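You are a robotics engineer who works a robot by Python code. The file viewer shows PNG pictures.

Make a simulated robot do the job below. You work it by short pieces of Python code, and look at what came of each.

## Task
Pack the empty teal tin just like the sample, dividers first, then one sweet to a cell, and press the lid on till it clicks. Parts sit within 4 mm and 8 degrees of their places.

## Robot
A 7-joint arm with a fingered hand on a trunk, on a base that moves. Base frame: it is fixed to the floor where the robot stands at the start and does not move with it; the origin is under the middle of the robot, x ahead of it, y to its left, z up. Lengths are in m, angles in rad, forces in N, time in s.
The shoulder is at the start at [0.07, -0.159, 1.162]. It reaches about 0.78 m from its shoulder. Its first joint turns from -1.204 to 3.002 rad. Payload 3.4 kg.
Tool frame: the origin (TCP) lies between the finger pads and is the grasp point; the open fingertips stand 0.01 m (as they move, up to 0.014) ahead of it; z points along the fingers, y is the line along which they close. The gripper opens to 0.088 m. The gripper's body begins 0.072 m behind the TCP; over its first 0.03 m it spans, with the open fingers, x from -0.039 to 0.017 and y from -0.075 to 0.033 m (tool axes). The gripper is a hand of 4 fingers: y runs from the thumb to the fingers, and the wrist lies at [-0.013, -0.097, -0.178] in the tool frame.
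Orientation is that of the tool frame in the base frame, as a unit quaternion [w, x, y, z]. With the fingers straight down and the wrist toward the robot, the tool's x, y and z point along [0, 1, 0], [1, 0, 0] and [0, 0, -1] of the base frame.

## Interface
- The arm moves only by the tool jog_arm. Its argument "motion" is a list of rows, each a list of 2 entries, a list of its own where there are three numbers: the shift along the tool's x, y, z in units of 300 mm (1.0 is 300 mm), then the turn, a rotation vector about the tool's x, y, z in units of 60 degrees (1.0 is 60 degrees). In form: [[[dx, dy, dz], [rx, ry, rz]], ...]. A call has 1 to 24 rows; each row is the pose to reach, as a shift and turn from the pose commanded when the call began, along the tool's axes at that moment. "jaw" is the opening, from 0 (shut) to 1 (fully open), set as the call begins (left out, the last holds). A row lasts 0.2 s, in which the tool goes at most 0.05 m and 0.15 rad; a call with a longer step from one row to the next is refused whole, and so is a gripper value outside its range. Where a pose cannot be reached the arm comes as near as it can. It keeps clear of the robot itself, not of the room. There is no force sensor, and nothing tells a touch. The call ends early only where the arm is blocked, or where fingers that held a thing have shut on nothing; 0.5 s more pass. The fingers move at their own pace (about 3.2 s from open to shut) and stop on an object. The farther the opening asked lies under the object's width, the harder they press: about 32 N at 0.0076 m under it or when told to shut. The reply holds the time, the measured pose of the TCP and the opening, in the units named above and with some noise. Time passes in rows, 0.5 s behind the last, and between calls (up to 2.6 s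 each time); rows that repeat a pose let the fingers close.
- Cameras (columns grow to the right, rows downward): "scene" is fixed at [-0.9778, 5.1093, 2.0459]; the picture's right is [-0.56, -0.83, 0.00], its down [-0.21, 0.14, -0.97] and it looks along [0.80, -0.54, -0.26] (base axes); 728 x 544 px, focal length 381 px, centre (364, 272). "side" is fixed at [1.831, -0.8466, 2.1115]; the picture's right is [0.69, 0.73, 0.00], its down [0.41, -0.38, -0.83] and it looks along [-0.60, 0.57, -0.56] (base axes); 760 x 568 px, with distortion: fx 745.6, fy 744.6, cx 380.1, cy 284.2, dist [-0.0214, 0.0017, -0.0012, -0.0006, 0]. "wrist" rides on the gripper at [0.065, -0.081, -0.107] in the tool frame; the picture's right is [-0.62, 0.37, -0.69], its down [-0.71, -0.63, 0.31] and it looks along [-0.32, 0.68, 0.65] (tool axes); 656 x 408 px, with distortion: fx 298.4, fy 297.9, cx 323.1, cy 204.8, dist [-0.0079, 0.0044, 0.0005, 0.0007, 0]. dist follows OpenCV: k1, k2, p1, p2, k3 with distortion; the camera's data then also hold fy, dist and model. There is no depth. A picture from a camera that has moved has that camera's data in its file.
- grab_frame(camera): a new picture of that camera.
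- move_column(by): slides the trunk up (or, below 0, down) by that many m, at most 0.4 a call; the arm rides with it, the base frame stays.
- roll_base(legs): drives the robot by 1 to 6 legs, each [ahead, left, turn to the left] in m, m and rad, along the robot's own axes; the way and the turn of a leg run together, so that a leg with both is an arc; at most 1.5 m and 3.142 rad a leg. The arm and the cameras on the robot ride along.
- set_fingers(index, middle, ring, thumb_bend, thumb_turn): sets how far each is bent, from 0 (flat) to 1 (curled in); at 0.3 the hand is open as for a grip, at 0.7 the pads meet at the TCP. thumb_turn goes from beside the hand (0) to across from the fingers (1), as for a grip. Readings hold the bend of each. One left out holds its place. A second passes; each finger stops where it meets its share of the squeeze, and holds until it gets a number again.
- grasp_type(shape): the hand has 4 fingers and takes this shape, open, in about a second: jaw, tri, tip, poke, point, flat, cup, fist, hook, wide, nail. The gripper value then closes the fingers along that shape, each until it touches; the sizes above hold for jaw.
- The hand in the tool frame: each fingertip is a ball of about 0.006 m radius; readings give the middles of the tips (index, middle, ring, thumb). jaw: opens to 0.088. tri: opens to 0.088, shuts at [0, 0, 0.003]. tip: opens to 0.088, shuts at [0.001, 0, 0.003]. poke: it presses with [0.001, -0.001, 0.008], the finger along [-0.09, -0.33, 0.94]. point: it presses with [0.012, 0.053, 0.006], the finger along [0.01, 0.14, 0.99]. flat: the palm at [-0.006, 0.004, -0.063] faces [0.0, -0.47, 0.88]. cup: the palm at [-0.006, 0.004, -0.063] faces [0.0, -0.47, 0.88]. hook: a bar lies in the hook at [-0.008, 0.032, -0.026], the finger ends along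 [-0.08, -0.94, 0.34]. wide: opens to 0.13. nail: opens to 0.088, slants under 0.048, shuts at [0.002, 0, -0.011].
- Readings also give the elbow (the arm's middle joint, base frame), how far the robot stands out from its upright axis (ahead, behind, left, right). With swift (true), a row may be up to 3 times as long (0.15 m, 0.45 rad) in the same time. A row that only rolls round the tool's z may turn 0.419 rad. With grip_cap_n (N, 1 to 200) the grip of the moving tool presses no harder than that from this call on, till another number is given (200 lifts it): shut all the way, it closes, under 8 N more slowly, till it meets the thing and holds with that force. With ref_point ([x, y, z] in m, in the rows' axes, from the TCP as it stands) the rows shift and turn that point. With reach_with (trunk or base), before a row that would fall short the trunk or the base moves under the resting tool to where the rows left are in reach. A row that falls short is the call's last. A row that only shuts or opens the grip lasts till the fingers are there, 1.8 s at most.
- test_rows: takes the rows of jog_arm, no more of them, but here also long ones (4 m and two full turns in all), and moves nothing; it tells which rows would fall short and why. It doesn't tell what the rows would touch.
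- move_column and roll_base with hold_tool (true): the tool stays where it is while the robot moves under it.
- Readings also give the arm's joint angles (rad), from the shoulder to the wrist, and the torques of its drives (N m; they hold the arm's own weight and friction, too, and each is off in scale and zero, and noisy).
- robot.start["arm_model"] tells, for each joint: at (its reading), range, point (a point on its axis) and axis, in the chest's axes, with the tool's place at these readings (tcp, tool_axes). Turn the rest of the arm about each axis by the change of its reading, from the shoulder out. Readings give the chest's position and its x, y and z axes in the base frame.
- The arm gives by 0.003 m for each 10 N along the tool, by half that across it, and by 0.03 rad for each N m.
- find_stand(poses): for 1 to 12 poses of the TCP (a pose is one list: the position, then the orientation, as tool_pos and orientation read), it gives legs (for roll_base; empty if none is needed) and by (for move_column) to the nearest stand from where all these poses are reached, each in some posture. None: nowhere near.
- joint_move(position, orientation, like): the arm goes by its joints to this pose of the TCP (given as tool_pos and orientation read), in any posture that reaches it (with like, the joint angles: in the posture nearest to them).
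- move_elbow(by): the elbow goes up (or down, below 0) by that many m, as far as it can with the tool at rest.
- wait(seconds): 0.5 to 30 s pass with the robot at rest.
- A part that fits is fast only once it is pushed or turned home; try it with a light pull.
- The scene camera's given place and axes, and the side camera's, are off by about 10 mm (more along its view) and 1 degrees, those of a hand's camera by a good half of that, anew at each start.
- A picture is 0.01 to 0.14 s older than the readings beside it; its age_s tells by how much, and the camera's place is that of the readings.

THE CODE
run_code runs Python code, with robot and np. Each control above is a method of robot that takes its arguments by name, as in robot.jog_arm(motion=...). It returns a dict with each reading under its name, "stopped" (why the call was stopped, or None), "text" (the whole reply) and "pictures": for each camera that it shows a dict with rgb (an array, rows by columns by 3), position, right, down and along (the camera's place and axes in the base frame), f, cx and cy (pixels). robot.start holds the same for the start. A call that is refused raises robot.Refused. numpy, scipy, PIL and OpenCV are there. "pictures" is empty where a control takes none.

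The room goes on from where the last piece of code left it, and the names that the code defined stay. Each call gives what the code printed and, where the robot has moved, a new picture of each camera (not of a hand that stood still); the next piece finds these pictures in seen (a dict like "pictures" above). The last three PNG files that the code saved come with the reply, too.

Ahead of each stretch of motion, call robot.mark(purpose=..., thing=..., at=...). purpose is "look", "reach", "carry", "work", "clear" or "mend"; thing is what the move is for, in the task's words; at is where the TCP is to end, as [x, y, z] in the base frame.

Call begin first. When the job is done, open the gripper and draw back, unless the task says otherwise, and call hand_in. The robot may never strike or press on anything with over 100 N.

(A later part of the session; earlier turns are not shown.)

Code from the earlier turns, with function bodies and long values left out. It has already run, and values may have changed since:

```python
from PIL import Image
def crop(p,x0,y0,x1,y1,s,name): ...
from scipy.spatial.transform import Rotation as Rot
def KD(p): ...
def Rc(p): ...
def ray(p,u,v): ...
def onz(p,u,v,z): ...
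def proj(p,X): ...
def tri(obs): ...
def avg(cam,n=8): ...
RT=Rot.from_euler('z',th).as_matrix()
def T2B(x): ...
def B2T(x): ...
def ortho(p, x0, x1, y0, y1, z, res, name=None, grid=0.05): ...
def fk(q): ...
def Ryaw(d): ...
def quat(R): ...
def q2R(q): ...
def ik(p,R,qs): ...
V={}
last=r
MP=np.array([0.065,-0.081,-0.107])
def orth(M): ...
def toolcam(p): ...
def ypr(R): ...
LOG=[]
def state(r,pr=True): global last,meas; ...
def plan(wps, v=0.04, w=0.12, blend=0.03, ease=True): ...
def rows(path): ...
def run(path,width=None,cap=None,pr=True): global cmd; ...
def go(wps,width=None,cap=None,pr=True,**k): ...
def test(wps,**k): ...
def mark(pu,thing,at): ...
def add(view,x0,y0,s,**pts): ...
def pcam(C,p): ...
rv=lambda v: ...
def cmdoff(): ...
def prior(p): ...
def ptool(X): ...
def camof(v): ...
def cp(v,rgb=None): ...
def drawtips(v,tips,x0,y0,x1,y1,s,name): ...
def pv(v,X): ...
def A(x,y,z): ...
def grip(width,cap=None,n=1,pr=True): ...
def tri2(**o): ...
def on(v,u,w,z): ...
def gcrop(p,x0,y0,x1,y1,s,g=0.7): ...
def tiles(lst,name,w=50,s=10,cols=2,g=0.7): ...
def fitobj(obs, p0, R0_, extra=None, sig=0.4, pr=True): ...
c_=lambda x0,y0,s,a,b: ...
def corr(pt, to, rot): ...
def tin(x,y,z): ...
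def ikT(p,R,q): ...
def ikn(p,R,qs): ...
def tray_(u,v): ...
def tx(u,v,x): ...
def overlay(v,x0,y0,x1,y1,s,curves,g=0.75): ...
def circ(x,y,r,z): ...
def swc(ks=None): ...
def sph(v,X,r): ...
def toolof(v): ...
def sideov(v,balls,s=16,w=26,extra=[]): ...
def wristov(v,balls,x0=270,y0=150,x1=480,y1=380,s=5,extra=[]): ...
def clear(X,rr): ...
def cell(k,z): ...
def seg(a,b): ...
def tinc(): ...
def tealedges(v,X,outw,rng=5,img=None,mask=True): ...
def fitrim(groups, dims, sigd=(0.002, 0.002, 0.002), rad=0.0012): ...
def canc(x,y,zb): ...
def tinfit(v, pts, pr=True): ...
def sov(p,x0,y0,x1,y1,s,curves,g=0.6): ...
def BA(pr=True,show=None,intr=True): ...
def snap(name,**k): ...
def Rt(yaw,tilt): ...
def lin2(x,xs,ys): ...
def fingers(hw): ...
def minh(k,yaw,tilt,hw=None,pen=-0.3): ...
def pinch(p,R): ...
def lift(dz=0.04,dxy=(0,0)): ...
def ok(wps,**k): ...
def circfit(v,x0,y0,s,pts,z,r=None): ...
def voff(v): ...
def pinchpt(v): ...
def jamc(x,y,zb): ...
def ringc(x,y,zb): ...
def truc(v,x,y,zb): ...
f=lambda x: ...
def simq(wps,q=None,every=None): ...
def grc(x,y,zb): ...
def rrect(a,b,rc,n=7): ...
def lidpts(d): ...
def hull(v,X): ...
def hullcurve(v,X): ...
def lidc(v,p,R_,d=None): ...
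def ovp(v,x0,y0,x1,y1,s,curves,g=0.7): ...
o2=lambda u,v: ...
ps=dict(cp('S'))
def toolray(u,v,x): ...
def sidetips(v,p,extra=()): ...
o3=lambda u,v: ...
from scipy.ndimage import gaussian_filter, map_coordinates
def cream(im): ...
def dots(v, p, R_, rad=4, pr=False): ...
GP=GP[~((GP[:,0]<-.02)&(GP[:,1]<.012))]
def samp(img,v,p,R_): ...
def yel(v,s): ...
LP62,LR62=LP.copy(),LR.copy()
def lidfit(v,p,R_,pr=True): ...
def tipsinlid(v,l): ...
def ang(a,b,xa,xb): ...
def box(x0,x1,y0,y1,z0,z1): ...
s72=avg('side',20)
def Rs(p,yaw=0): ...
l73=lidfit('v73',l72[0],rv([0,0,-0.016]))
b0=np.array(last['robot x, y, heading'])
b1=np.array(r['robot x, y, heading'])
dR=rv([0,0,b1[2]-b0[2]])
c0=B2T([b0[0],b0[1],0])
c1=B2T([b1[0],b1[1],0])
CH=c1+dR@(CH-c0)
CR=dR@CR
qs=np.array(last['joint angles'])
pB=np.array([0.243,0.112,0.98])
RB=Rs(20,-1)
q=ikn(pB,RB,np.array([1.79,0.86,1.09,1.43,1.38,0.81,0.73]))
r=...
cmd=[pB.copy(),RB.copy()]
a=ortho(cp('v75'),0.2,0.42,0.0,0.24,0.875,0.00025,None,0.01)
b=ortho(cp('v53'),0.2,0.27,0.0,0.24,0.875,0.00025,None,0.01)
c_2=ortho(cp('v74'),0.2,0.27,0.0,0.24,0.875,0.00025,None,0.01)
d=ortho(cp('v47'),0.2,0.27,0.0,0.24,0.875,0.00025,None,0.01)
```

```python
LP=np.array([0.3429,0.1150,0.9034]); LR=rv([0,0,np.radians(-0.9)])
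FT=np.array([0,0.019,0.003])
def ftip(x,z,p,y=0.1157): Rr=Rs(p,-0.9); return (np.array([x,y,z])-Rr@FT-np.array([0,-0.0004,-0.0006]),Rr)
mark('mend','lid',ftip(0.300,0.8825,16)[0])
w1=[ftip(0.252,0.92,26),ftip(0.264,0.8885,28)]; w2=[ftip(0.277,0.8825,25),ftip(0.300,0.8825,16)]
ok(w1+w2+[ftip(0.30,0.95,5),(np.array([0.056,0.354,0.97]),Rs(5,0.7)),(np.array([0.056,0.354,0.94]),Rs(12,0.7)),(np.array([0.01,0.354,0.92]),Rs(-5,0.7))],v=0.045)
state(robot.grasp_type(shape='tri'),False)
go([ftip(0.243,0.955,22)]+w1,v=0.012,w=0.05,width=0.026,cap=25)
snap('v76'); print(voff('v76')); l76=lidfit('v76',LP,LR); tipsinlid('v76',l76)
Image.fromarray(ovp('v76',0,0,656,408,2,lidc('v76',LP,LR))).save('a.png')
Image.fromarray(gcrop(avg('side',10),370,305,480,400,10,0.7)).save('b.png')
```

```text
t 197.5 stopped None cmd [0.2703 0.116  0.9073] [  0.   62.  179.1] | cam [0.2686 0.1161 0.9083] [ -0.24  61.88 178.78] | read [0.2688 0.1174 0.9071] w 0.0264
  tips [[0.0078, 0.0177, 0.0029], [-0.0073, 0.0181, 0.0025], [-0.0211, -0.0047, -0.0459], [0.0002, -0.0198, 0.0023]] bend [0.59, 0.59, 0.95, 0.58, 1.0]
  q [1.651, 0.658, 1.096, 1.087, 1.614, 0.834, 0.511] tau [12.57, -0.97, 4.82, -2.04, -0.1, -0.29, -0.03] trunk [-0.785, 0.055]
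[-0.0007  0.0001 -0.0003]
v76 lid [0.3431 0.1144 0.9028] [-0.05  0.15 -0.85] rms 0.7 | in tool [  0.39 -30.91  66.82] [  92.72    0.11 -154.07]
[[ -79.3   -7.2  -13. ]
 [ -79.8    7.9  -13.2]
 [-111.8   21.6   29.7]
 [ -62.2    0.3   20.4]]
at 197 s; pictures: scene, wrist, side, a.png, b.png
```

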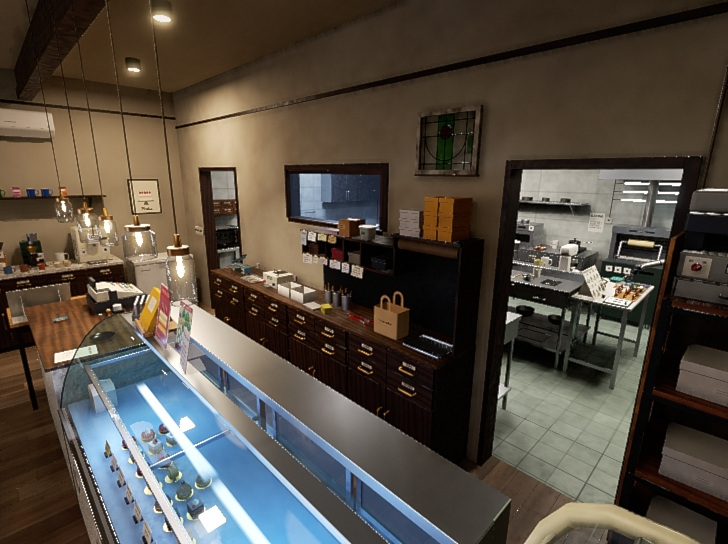

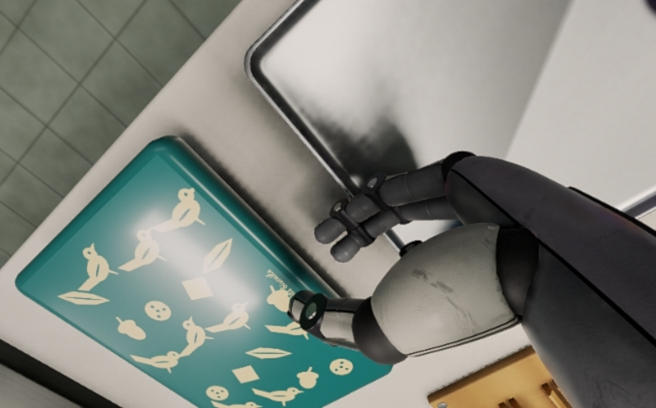

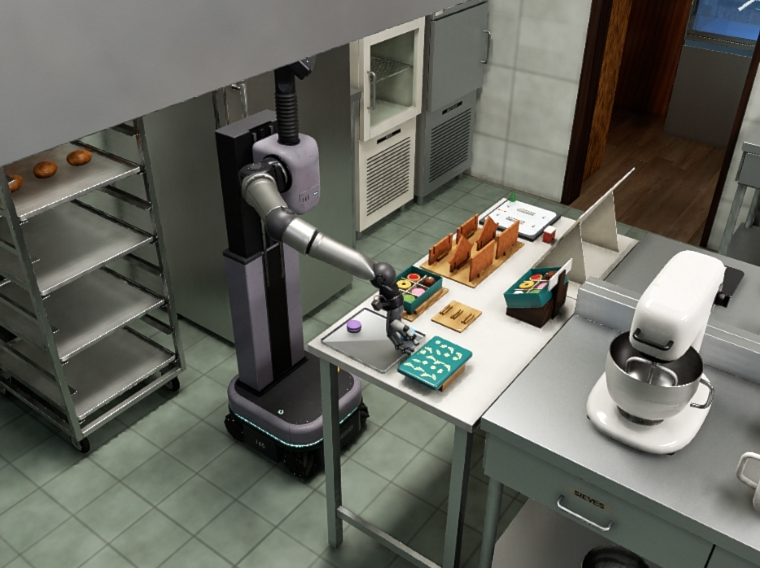

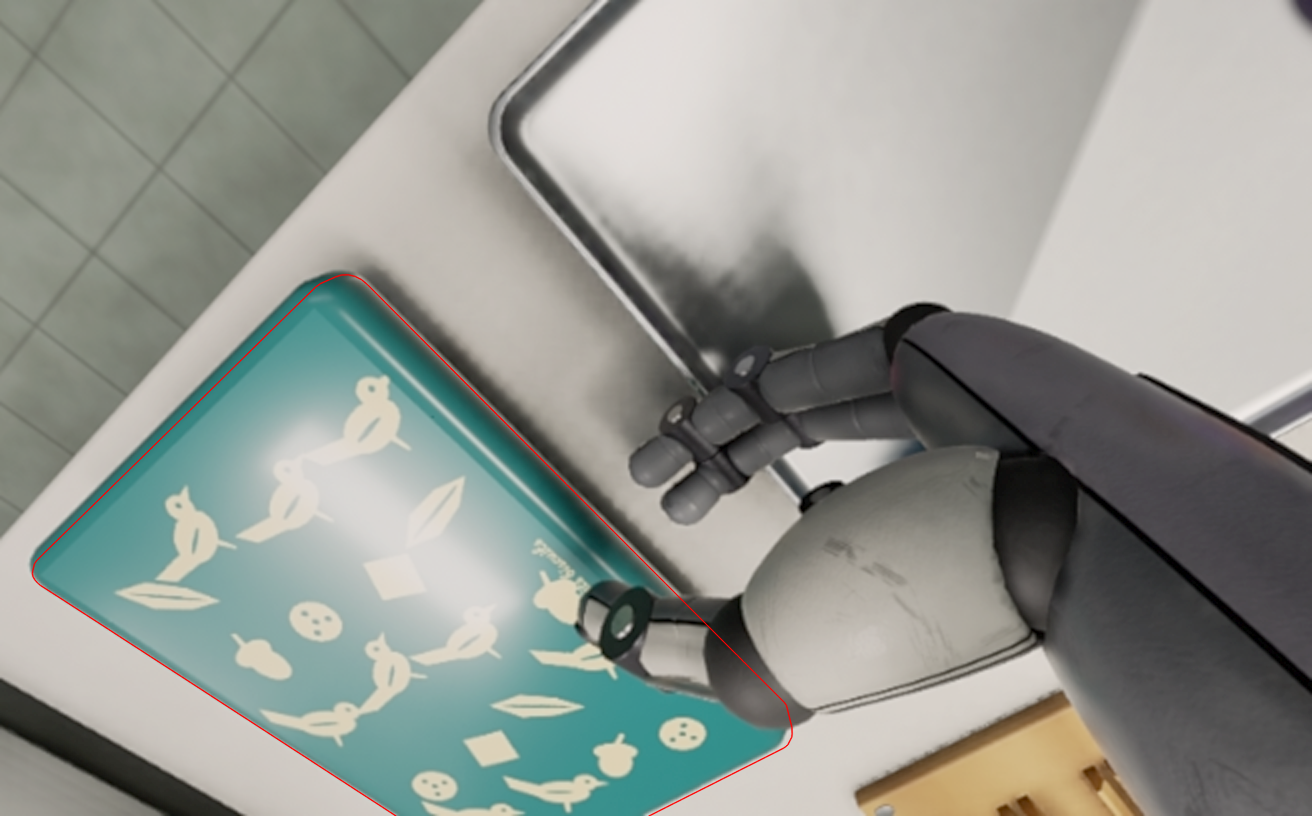

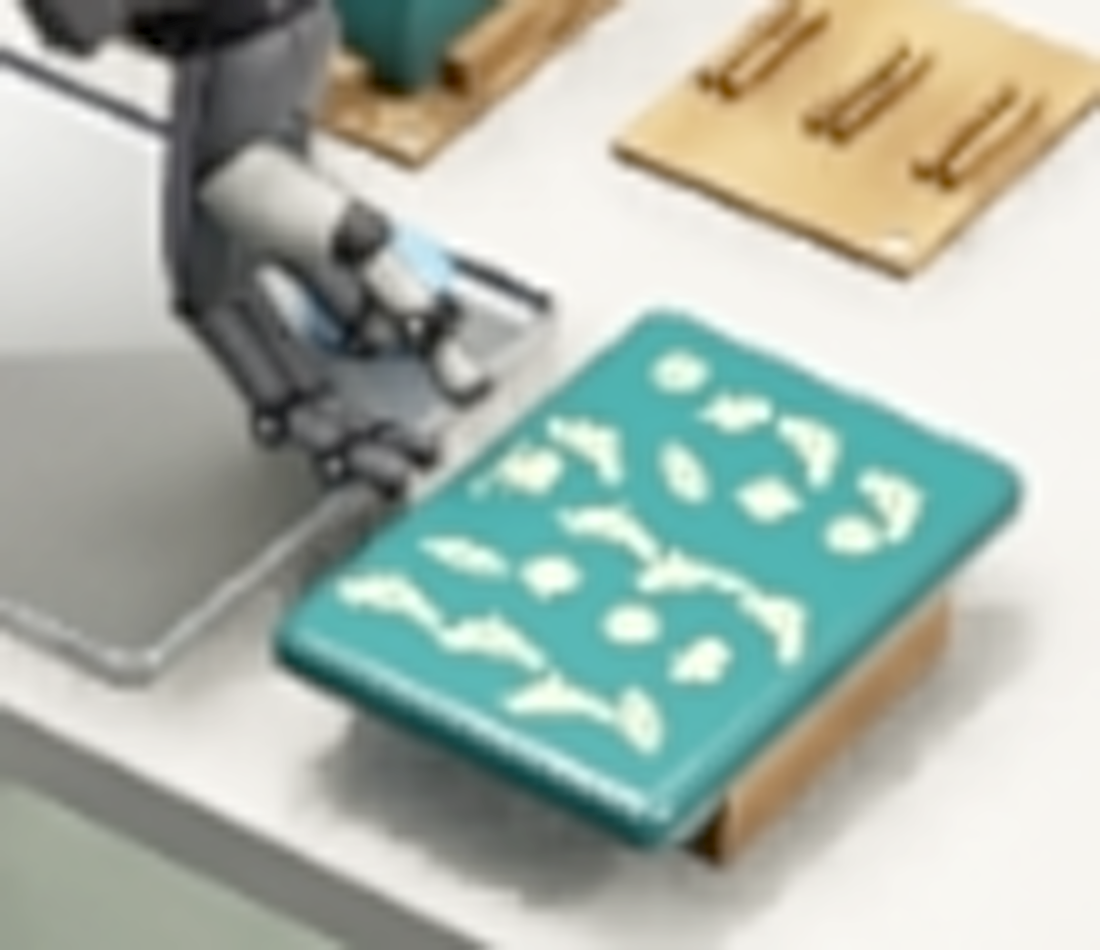

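```python
w2=[ftip(0.277,0.8808,25,0.115),ftip(0.3005,0.8812,16,0.115)]
go(w2,v=0.008,w=0.05,blend=0.004)
snap('v77'); print(voff('v77'))
im=ortho(cp('v76'),0.275,0.41,0.015,0.21,l76[0][2],0.00015,None,0.01); Image.fromarray(im).save('a.png'); print(camof('v76')[0])
Image.fromarray(gcrop(avg('side',10),370,305,480,400,10,0.7)).save('b.png')
Image.fromarray(ovp('v77',0,0,656,408,2,lidc('v77',*l76))).save('c.png')
```

```text
t 199.2 stopped None cmd [0.3029 0.1154 0.9009] [  0.   74.  179.1] | cam [0.2991 0.1143 0.9096] [ -0.37  73.57 178.81] | read [0.2988 0.1161 0.9074] w 0.0261
  tips [[0.0078, 0.0177, 0.0029], [-0.0071, 0.0165, 0.004], [-0.0211, -0.0047, -0.0459], [0.0002, -0.0198, 0.0023]] bend [0.59, 0.61, 0.95, 0.58, 1.0]
  q [1.602, 0.63, 1.068, 1.037, 1.47, 0.604, 0.625] tau [7.73, -0.75, 1.91, -1.11, 0.23, 0.14, -0.05] trunk [-0.785, 0.055]
[-0.0018 -0.0004  0.0033]
[0.2162 0.0506 1.0216]
at 199 s; pictures: scene, wrist, side, a.png, b.png, c.png
```

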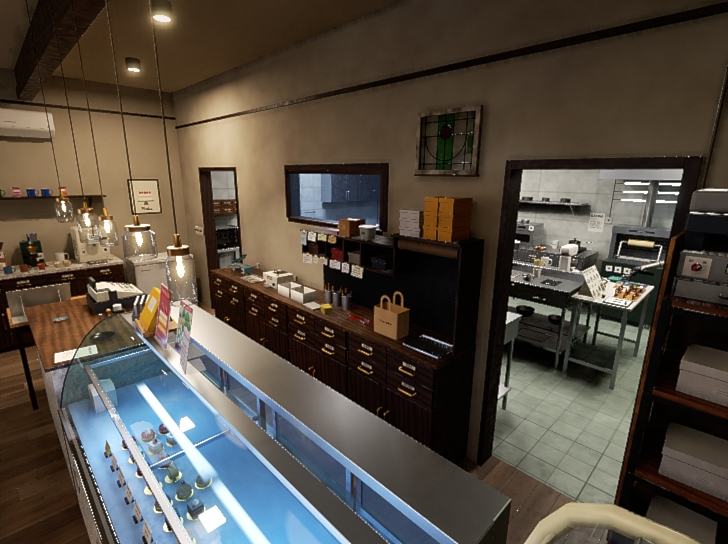

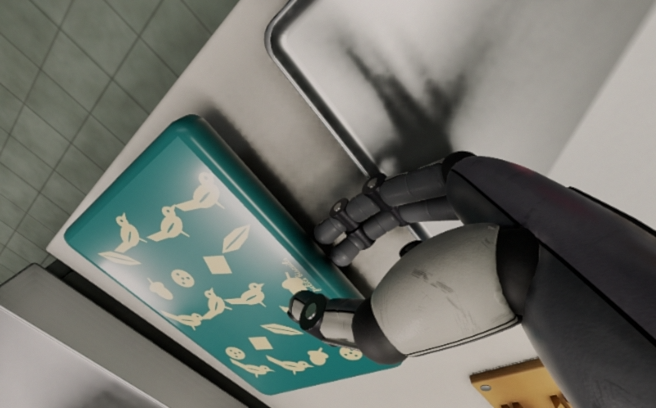

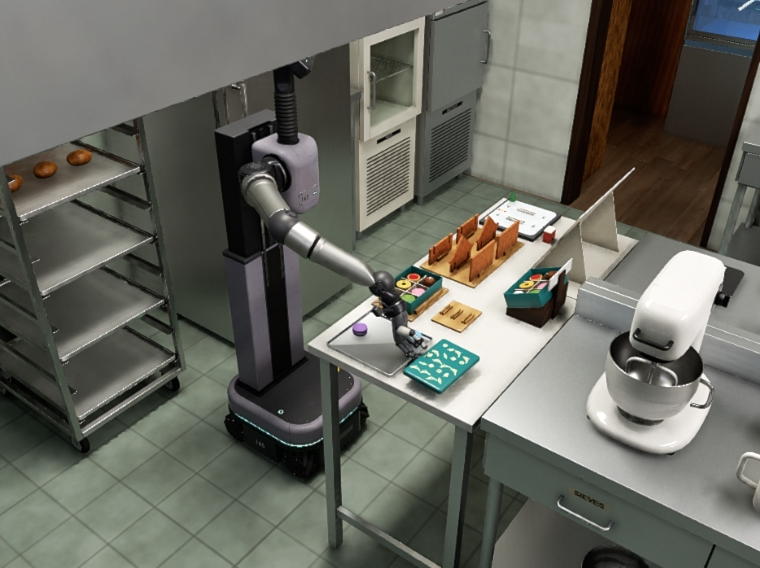

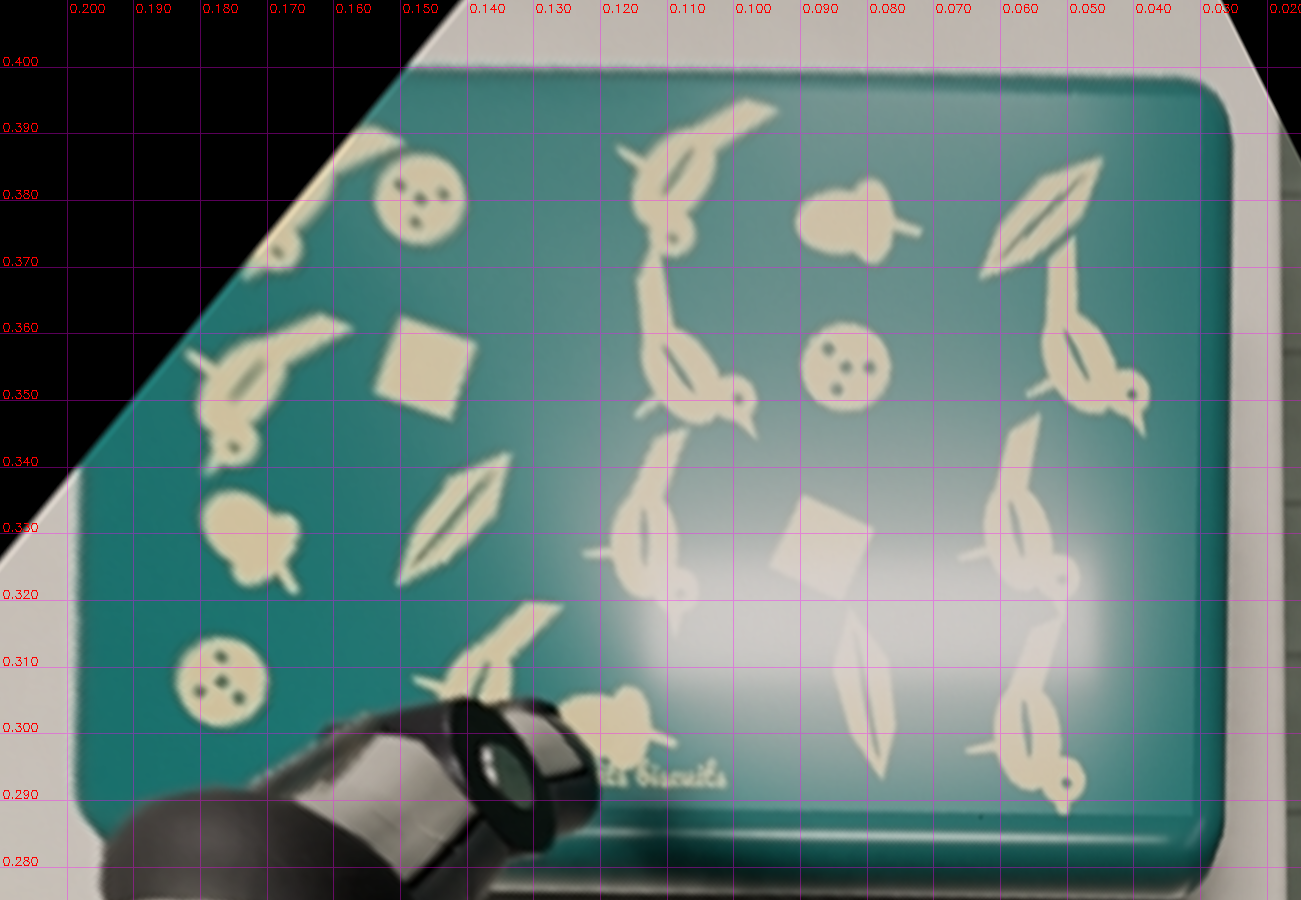

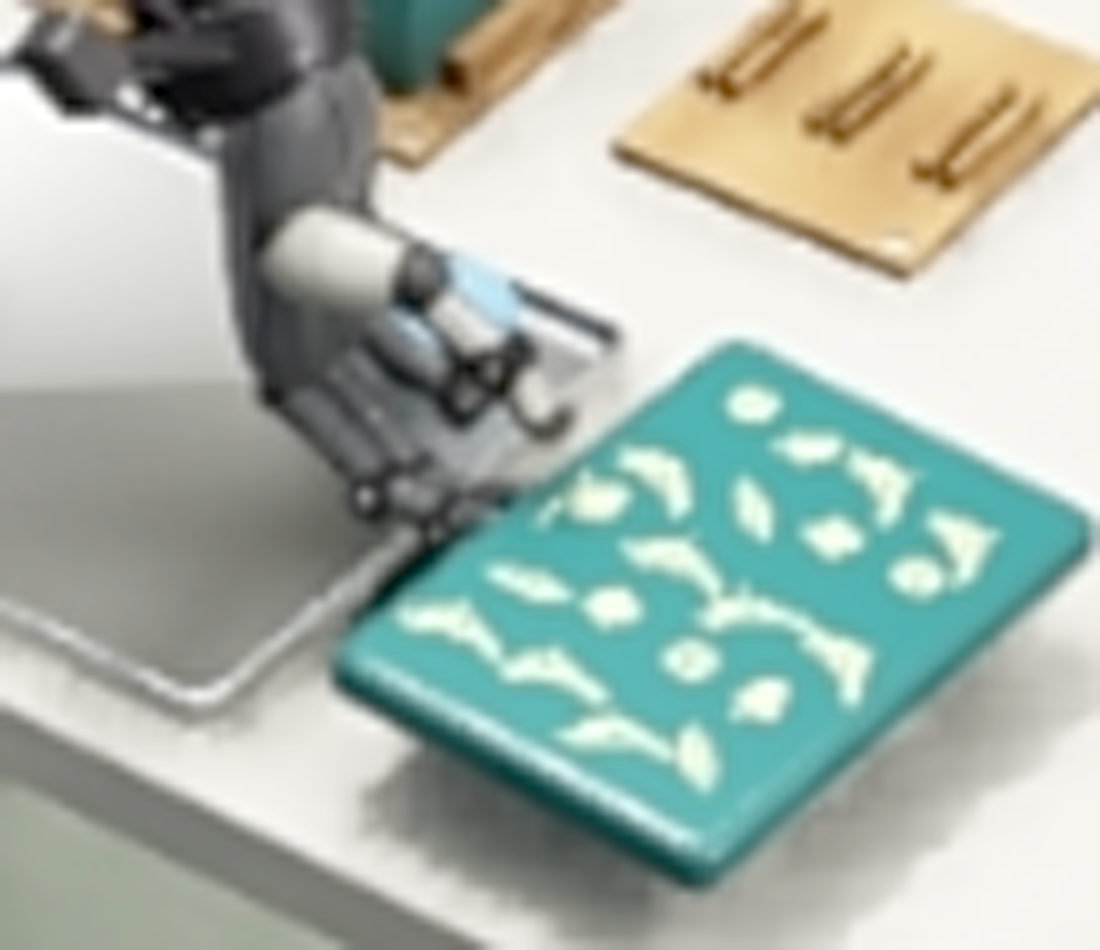

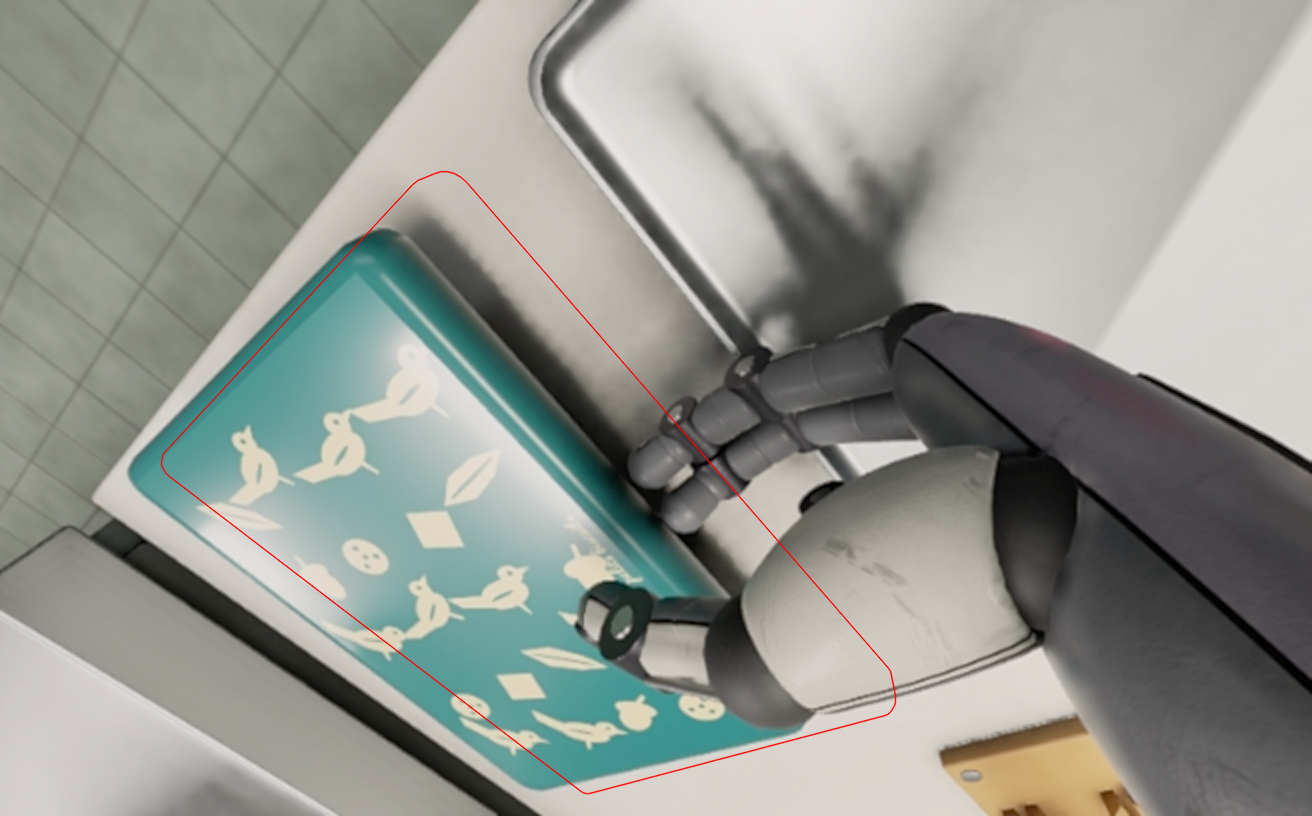

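```python
LD=[.0601,.0886,.012,.0055,.0054]
LP62=LP62+LR62@[0,-0.0009,0]
GP1=GP+[0,0.0009,0]
gx,gy=np.meshgrid(np.arange(-.052,.054,.0007),np.arange(-.079,.045,.0007)); GP2=np.c_[gx.ravel(),gy.ravel(),0*gx.ravel()]
GP2=GP2[~((GP2[:,0]<-.005)&(GP2[:,1]>-.016))]
TPL={'L':('v62',LP62,LR62,GP1),'R':('v76',np.array([0.3433,0.1133,0.9028]),rv([0,0,np.radians(-0.8)]),GP2)}
def lidfit(v,p,R_,k='R',pr=True):
    tv,tp,tR,G=TPL[k]
    def samp(img,v,p,R_): u=pv(v,G@R_.T+p)-.5; return map_coordinates(img,[u[:,1],u[:,0]],order=1,mode='nearest')
    x=np.zeros(6)
    for s in (6,3,1.5,0.9):
        T_=samp(yel(tv,s),tv,tp,tR); I=yel(v,s)
        F=lambda x:samp(I,v,p+x[:3]*1e-3,rv(x[3:]*1e-2)@R_)-T_
        for it in range(15):
            f0=F(x); J=np.stack([(F(x+e*.1)-F(x-e*.1))/.2 for e in np.eye(6)],1); w_=1/np.sqrt(1+(f0/.4)**2)
            dx=-np.linalg.solve(J.T@(J*w_[:,None])+np.eye(6)*(s*.5),J.T@(w_*f0)); x+=dx
            if np.abs(dx).max()<.005: break
    p2,R2=p+x[:3]*1e-3,rv(x[3:]*1e-2)@R_; t,Rr=toolof(v)
    if pr: print(v,'lid',p2,np.degrees(Rot.from_matrix(R2).as_rotvec()).round(2),'rms',f0.std().round(2),'| in tool',(Rr.T@(p2-t)*1000).round(2),np.degrees(Rot.from_matrix((Rs(0) if k=='R' else Ryaw(0))@Rr.T@R2).as_rotvec()).round(2))
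    return p2,R2
V['v77']['contact']=True
l77=lidfit('v77',np.array([0.362,0.1145,0.903]),rv([0,0,np.radians(-3)])); tipsinlid('v77',l77)
a=ortho(cp('v77'),0.2,0.34,0.0,0.16,0.874,0.0002,None,0.01); Image.fromarray(a).save('a.png')
Image.fromarray(ovp('v77',0,0,656,408,2,lidc('v77',*l77))).save('c.png')
s77=avg('side',10)
ps['rgb']=s72['rgb']; a=ortho(ps,-0.02,0.3,0,0.26,0.874,0.0005,None,0.02); ps['rgb']=s77['rgb']; b=ortho(ps,-0.02,0.3,0,0.26,0.874,0.0005,None,0.02); Image.fromarray(np.hstack([a,b])).save('b.png')
```

```text
v77 lid [0.3641 0.1112 0.9047] [-0.04  1.1  -2.75] rms 0.35 | in tool [  3.05 -14.81  63.53] [  0.07 -15.3   -1.94]
[[ -66.9   -6.9  -15.4]
 [ -66.     8.   -14.5]
 [-109.    20.4   19.2]
 [ -57.8    0.8   21. ]]
at 199 s; pictures: a.png, c.png, b.png
```

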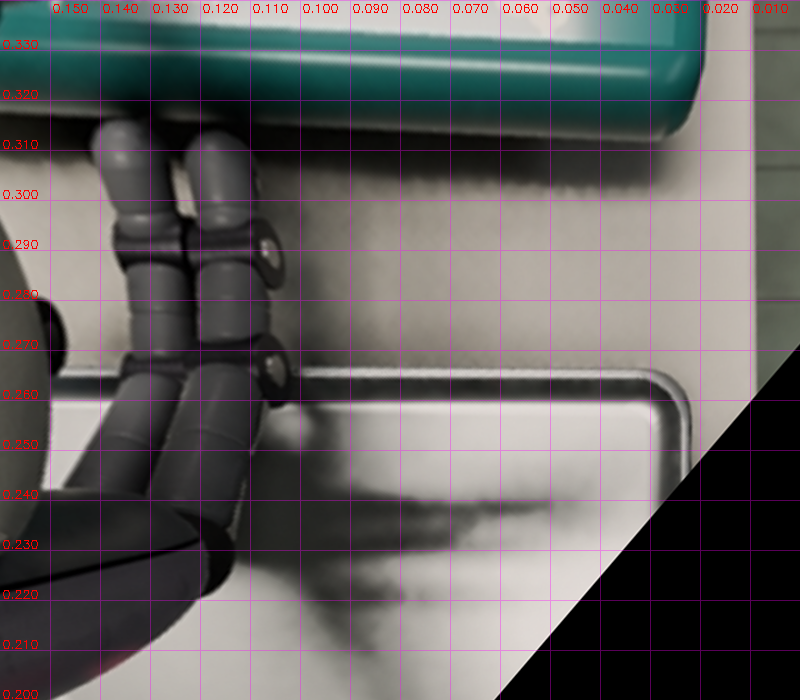

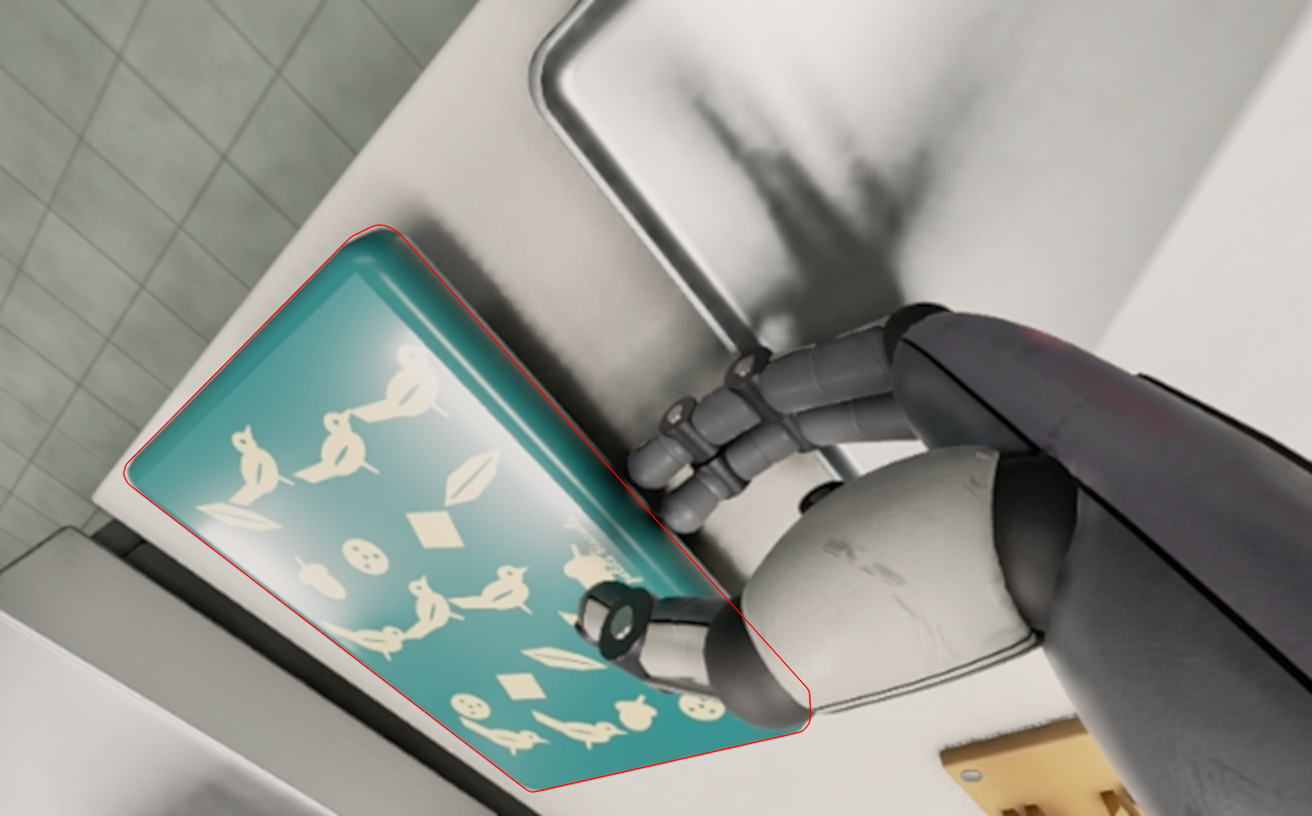

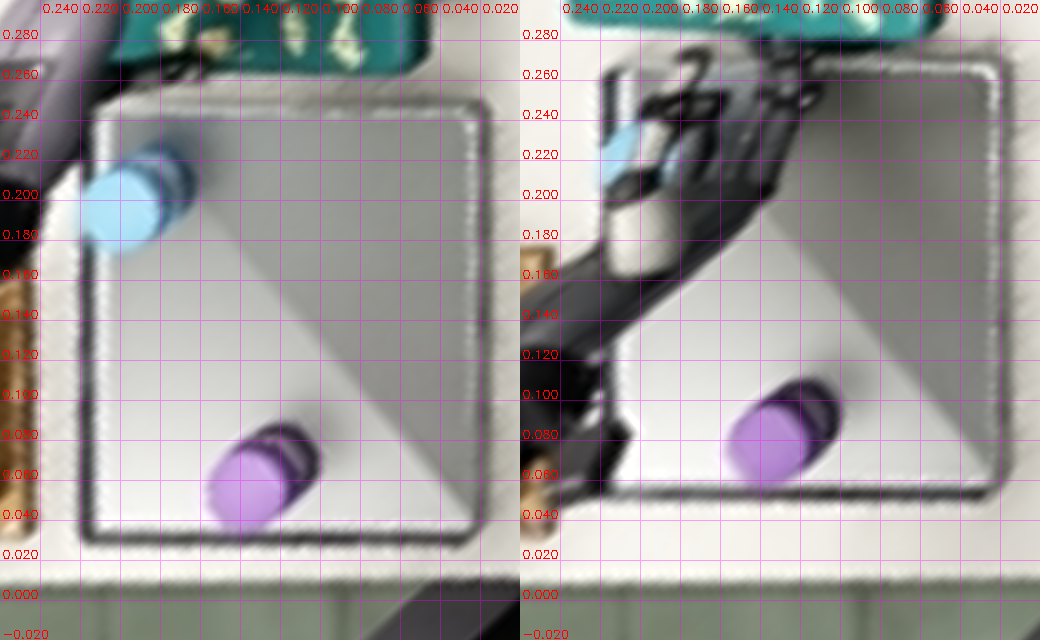

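```python
mark('mend','tray',cmd[0]+[-0.03,0,0.014])
R=cmd[1]; p0=cmd[0].copy()
run([(p0+[-d,0,0],R) for d in (0.004,0.010,0.017,0.024,0.028)]+[(p0+[-0.028,0,0.007],R),(p0+[-0.026,0,0.014],R)])
snap('v78'); l78=lidfit('v78',l77[0],rv([0,0,np.radians(-2.75)])); tipsinlid('v78',l78); print(voff('v78'))
a=ortho(cp('v78'),0.2,0.34,0.0,0.16,0.874,0.0002,None,0.01); Image.fromarray(a).save('a.png')
```

```text
t 201.3 stopped None cmd [0.2769 0.1154 0.9149] [  0.   74.  179.1] | cam [0.2756 0.115  0.9177] [  0.35  73.94 179.31] | read [0.2756 0.1164 0.9155] w 0.028
  tips [[0.0078, 0.0177, 0.0029], [-0.007, 0.0195, 0.0033], [-0.0211, -0.0047, -0.0459], [0.0002, -0.0198, 0.0023]] bend [0.59, 0.57, 0.95, 0.57, 1.0]
  q [1.686, 0.728, 1.011, 1.253, 1.325, 0.614, 0.805] tau [12.76, 0.03, 5.02, -1.69, -0.17, -0.31, -0.06] trunk [-0.785, 0.055]
v78 lid [0.365  0.1111 0.903 ] [-0.09  0.12 -2.85] rms 0.39 | in tool [  2.58 -12.75  88.67] [  0.25 -15.93  -1.88]
[[ -90.6   -8.2   -5.7]
 [ -91.2    6.6   -7.6]
 [-132.3   19.3   29.2]
 [ -81.1   -0.3   30.5]]
[-0.0005 -0.0001  0.0004]
at 201 s; pictures: scene, wrist, side, a.png
```

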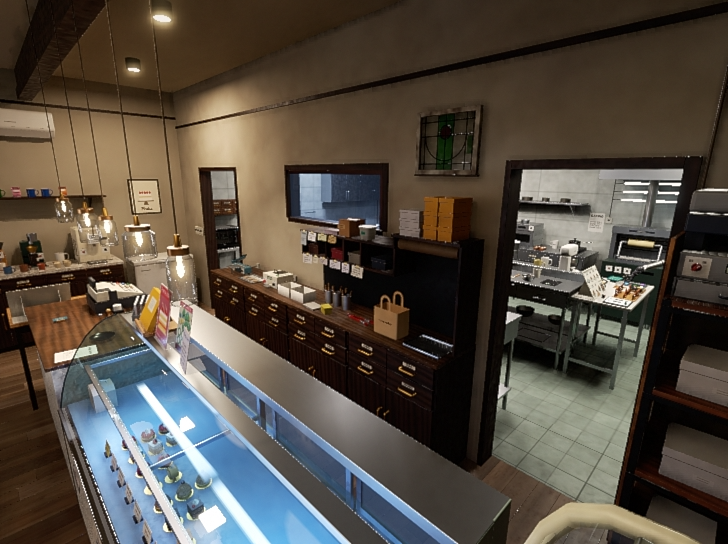

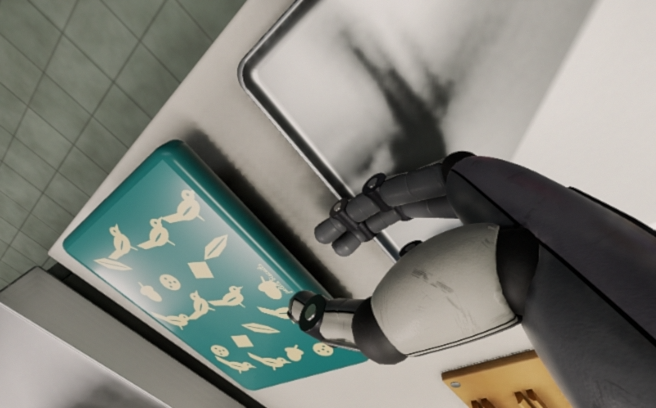

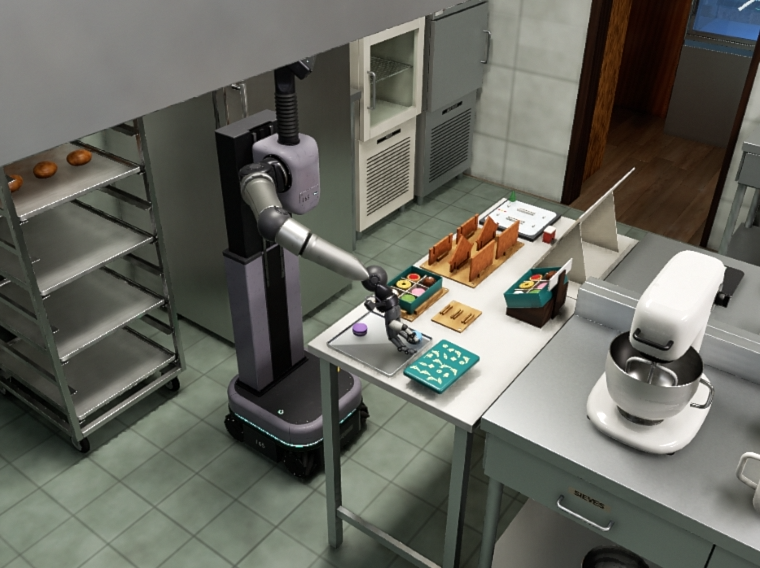

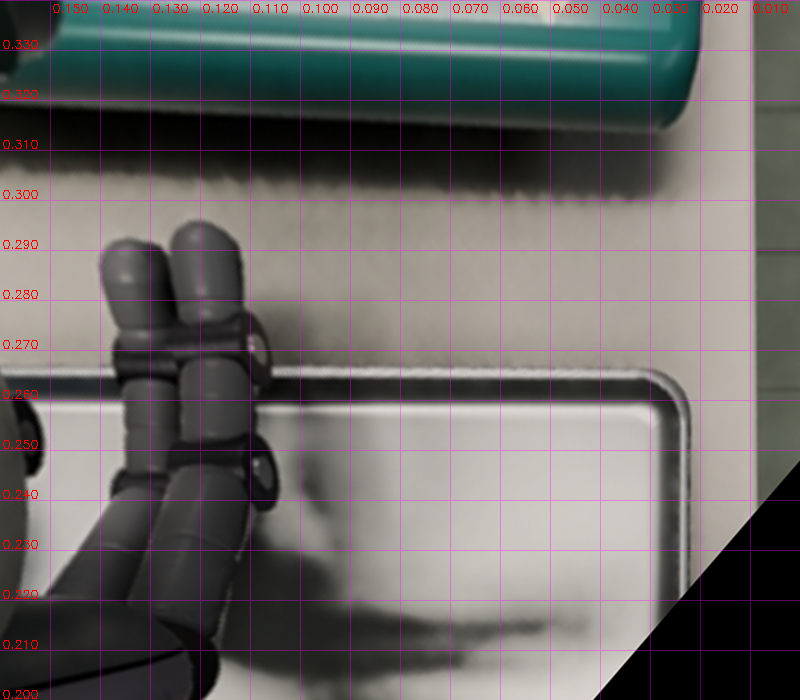

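```python
FT=np.array([0,0.0225,0.003]); off=np.array([-0.0005,-0.0001,0.0002])
def ftip(x,z,p,y=0.1135): Rr=Rs(p,-2.8); return (np.array([x,y,z])-Rr@FT-off,Rr)
K_=np.array([[0,.0225,.003],[0,.031,-.007],[0,.040,-.0275],[0,.026,-.064]]); rK=np.array([.006,.0065,.007,.0085])
s_=np.linspace(0,3,31); KX=np.stack([np.interp(s_,range(4),K_[:,i]) for i in range(3)],1); Kr=np.interp(s_,range(4),rK)
def clr(p,Rr):
    X=KX@Rr.T+p+off; f=lambda lo,hi,X,r:(np.linalg.norm(np.maximum(np.maximum(lo-X[:,[0,2]],X[:,[0,2]]-hi),0),axis=1)-r).min()
    T_=np.array([[0,-.0235,.0023]])@Rr.T+p+off
    return (np.array([f(np.array([.2635,.8]),np.array([.2667,.8745]),X,Kr),f(np.array([.3045,.8905]),np.array([.42,.904]),X,Kr),f(np.array([.3045,.8905]),np.array([.42,.904]),T_,.0068),(X[:,2]-Kr).min()-.861])*1000).round(1)
wps=[ftip(0.288,0.889,34),ftip(0.295,0.8812,36),ftip(0.309,0.8812,34),ftip(0.322,0.8815,24)]
pth=plan(wps,v=0.008,w=0.07,blend=0.002)
for p_,R_ in pth: print((p_+R_@FT).round(4),clr(p_,R_))
ok(wps,v=0.008,w=0.07,blend=0.002)
assert min(clr(*x).min() for x in pth)>2
mark('mend','lid',wps[-1][0])
run(pth,width=0.034)
snap('v79'); l79=lidfit('v79',*l78); tipsinlid('v79',l79); print(voff('v79'))
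Image.fromarray(gcrop(avg('side',10),375,305,485,400,10,0.7)).save('b.png')
```

```text
[0.275  0.1152 0.892 ] [ 6.2 24.  29.4 16.8]
[0.278  0.1148 0.8911] [ 5.9 21.  25.4 18.2]
[0.281  0.1145 0.8903] [ 6.1 18.  22.1 19.6]
[0.2841 0.1141 0.8896] [ 6.5 14.9 19.7 19.7]
[0.2872 0.1138 0.889 ] [ 7.2 11.9 17.6 19.9]
[0.2911 0.1136 0.8859] [ 5.5  8.6 13.5 17.3]
[0.2959 0.1136 0.8813] [ 2.4  6.8  8.3 13. ]
[0.3035 0.1136 0.881 ] [ 2.9  3.4  8.5 12.4]
[0.3105 0.1136 0.881 ] [ 5.   3.3  9.3 12.1]
[0.3153 0.1136 0.8811] [ 7.1  3.2 10.8 11.3]
[0.3201 0.1136 0.8812] [ 8.8  3.1 12.3 10.6]
[0.3225 0.1136 0.8813] [ 9.4  3.  13.   9.9]
Traceback (most recent call last):
  File "code130", line 13, in <module>
    ok(wps,v=0.008,w=0.07,blend=0.002)
    ~~^^^^^^^^^^^^^^^^^^^^^^^^^^^^^^^^
  File "code57", line 4, in ok
    t=robot.test_rows(motion=rows(plan(wps,**k)))['text']; assert t.startswith('every row'),t
                                                                  ~~~~~~~~~~~~^^^^^^^^^^^^^
AssertionError: would fall short: row 7, 8, 9, 10 (row 7: the arm is stretched; short by 0.004 m and 0.017 rad; another posture of the arm reaches the last pose; with reach_with the robot looks for a place from which the rows are in reach)
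fingertips at the last pose, as now bent (base frame): [[0.85, 0.26, 0.885], [0.847, 0.274, 0.884], [0.812, 0.284, 0.927], [0.863, 0.269, 0.921]]
at 201 s; pictures: scene, wrist, side
```

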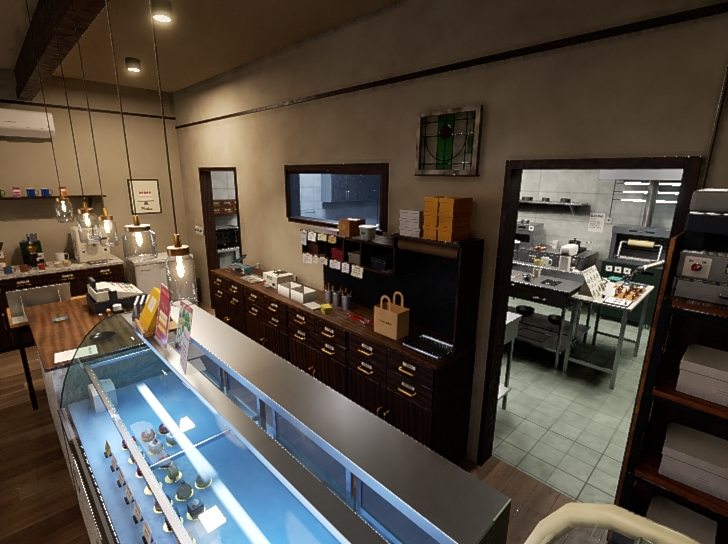

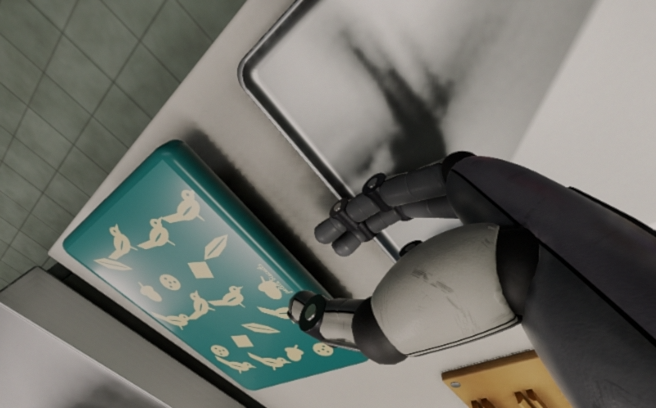

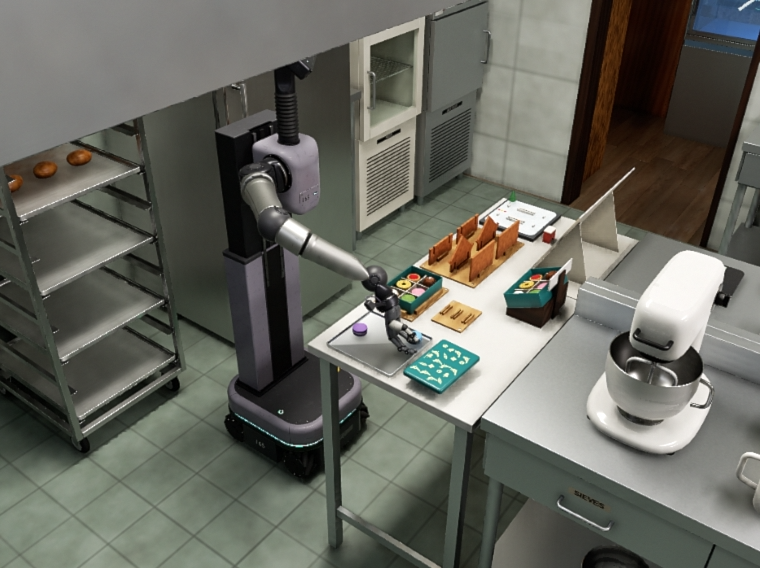

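```python
def fmodel(t):
    K_=np.array([[0,t,.003],[0,t+np.interp(t,[.007,.019,.035],[.011,.009,.0045]),np.interp(t,[.007,.019,.035],[-.004,-.006,-.009])],[0,np.interp(t,[.007,.019,.035,.05],[.033,.038,.0465,.055]),-.028],[0,.026,-.064]])
    return np.stack([np.interp(s_,range(4),K_[:,i]) for i in range(3)],1)
FT=np.array([0,0.035,0.003]); KX=fmodel(.035)
wps=[ftip(0.280,0.8875,24),ftip(0.295,0.8815,27),ftip(0.307,0.8812,25),ftip(0.319,0.8815,20)]
# the fingers open during the first rows: the hand rises while they do
pth=[(cmd[0]+(wps[0][0]-cmd[0])*s,Rs(16+8*s,-0.9-1.9*s)) for s in (.15,.4,.65,.85,1)]
sv=list(cmd); cmd=list(pth[-1]); pth+=plan(wps[1:],v=0.008,w=0.07,blend=0.002); cmd=sv
for p_,R_ in pth: print((p_+R_@FT).round(4),clr(p_,R_))
t_=robot.test_rows(motion=rows(pth))['text']; print(t_)
```

```text
[0.2716 0.1152 0.8814] [ 0.4 28.5 30.8 11.8]
[0.2742 0.1147 0.8831] [ 2.1 25.6 30.  14.6]
[0.2768 0.1142 0.8848] [ 4.2 22.7 29.8 17.5]
[0.2789 0.1139 0.8862] [ 5.9 20.4 30.1 19.4]
[0.2805 0.1136 0.8873] [ 7.3 18.7 30.5 20.5]
[0.2837 0.1136 0.886 ] [ 6.3 15.7 28.9 19.2]
[0.2902 0.1136 0.8834] [ 4.6 10.3 25.7 16.6]
[0.2971 0.1136 0.8813] [ 3.3  6.  23.2 14.5]
[0.3056 0.1136 0.881 ] [ 4.1  3.1 23.6 14.2]
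[0.3148 0.1136 0.8812] [ 9.2  2.5 25.1 14.2]
[0.3195 0.1136 0.8813] [11.8  2.6 25.9 13.3]
every row is in reach
fingertips at the last pose, as now bent (base frame): [[0.851, 0.26, 0.897], [0.848, 0.274, 0.895], [0.81, 0.283, 0.937], [0.862, 0.268, 0.933]]
at 201 s; pictures: scene, wrist, side
```

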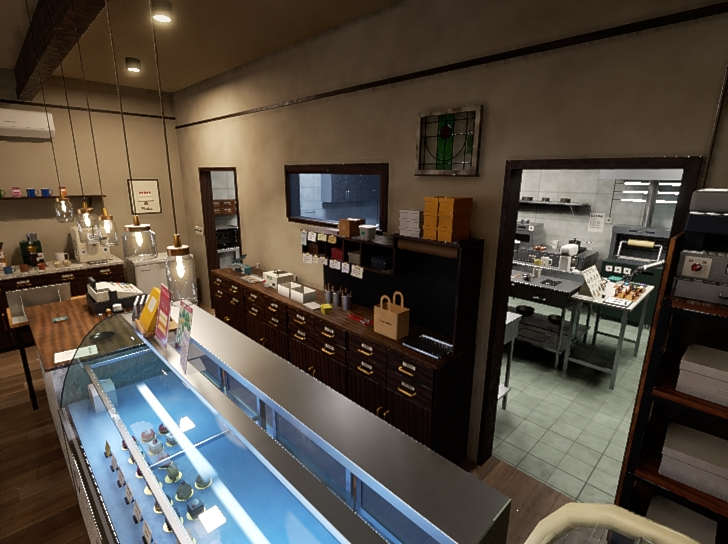

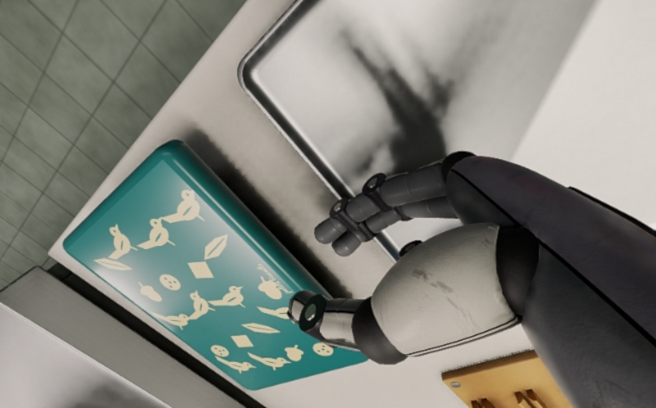

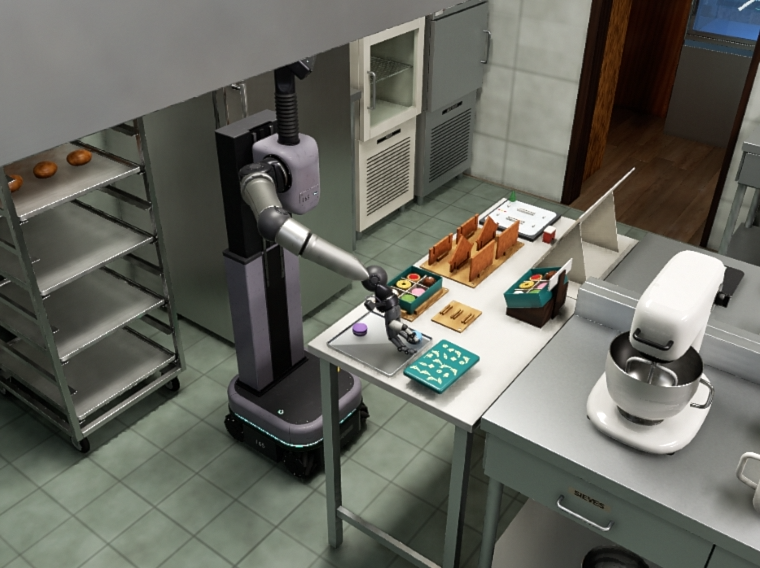

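```python
mark('mend','lid',wps[-1][0])
run(pth[:7]+[wps[1]],width=0.058)
snap('v79'); l79=lidfit('v79',*l78); tipsinlid('v79',l79); print(voff('v79'))
```

```text
t 203.3 stopped None cmd [0.3087 0.113  0.9138] [  0.   63.  177.2] | cam [0.3079 0.1142 0.9144] [ -0.14  63.03 177.24] | read [0.3085 0.1137 0.9131] w 0.0558
  tips [[0.0067, 0.035, 0.0019], [-0.0073, 0.035, 0.0033], [-0.0211, -0.0047, -0.0459], [-0.0004, -0.0348, 0.0022]] bend [0.44, 0.44, 0.95, 0.46, 1.0]
  q [1.571, 0.492, 1.162, 0.74, 1.73, 0.862, 0.335] tau [13.66, -0.47, 3.73, -2.08, -0.07, -0.24, -0.05] trunk [-0.785, 0.055]
v79 lid [0.3645 0.111  0.9036] [-0.04  0.1  -2.83] rms 0.38 | in tool [ -0.36 -16.74  54.29] [ -0.12 -26.91  -0.23]
[[-70.1  -7.2 -22.4]
 [-68.9   6.8 -23. ]
 [-94.9  20.3  34.7]
 [-38.3  -0.2  39.7]]
[-0.0002  0.0002 -0.0005]
at 203 s; pictures: scene, wrist, side
```

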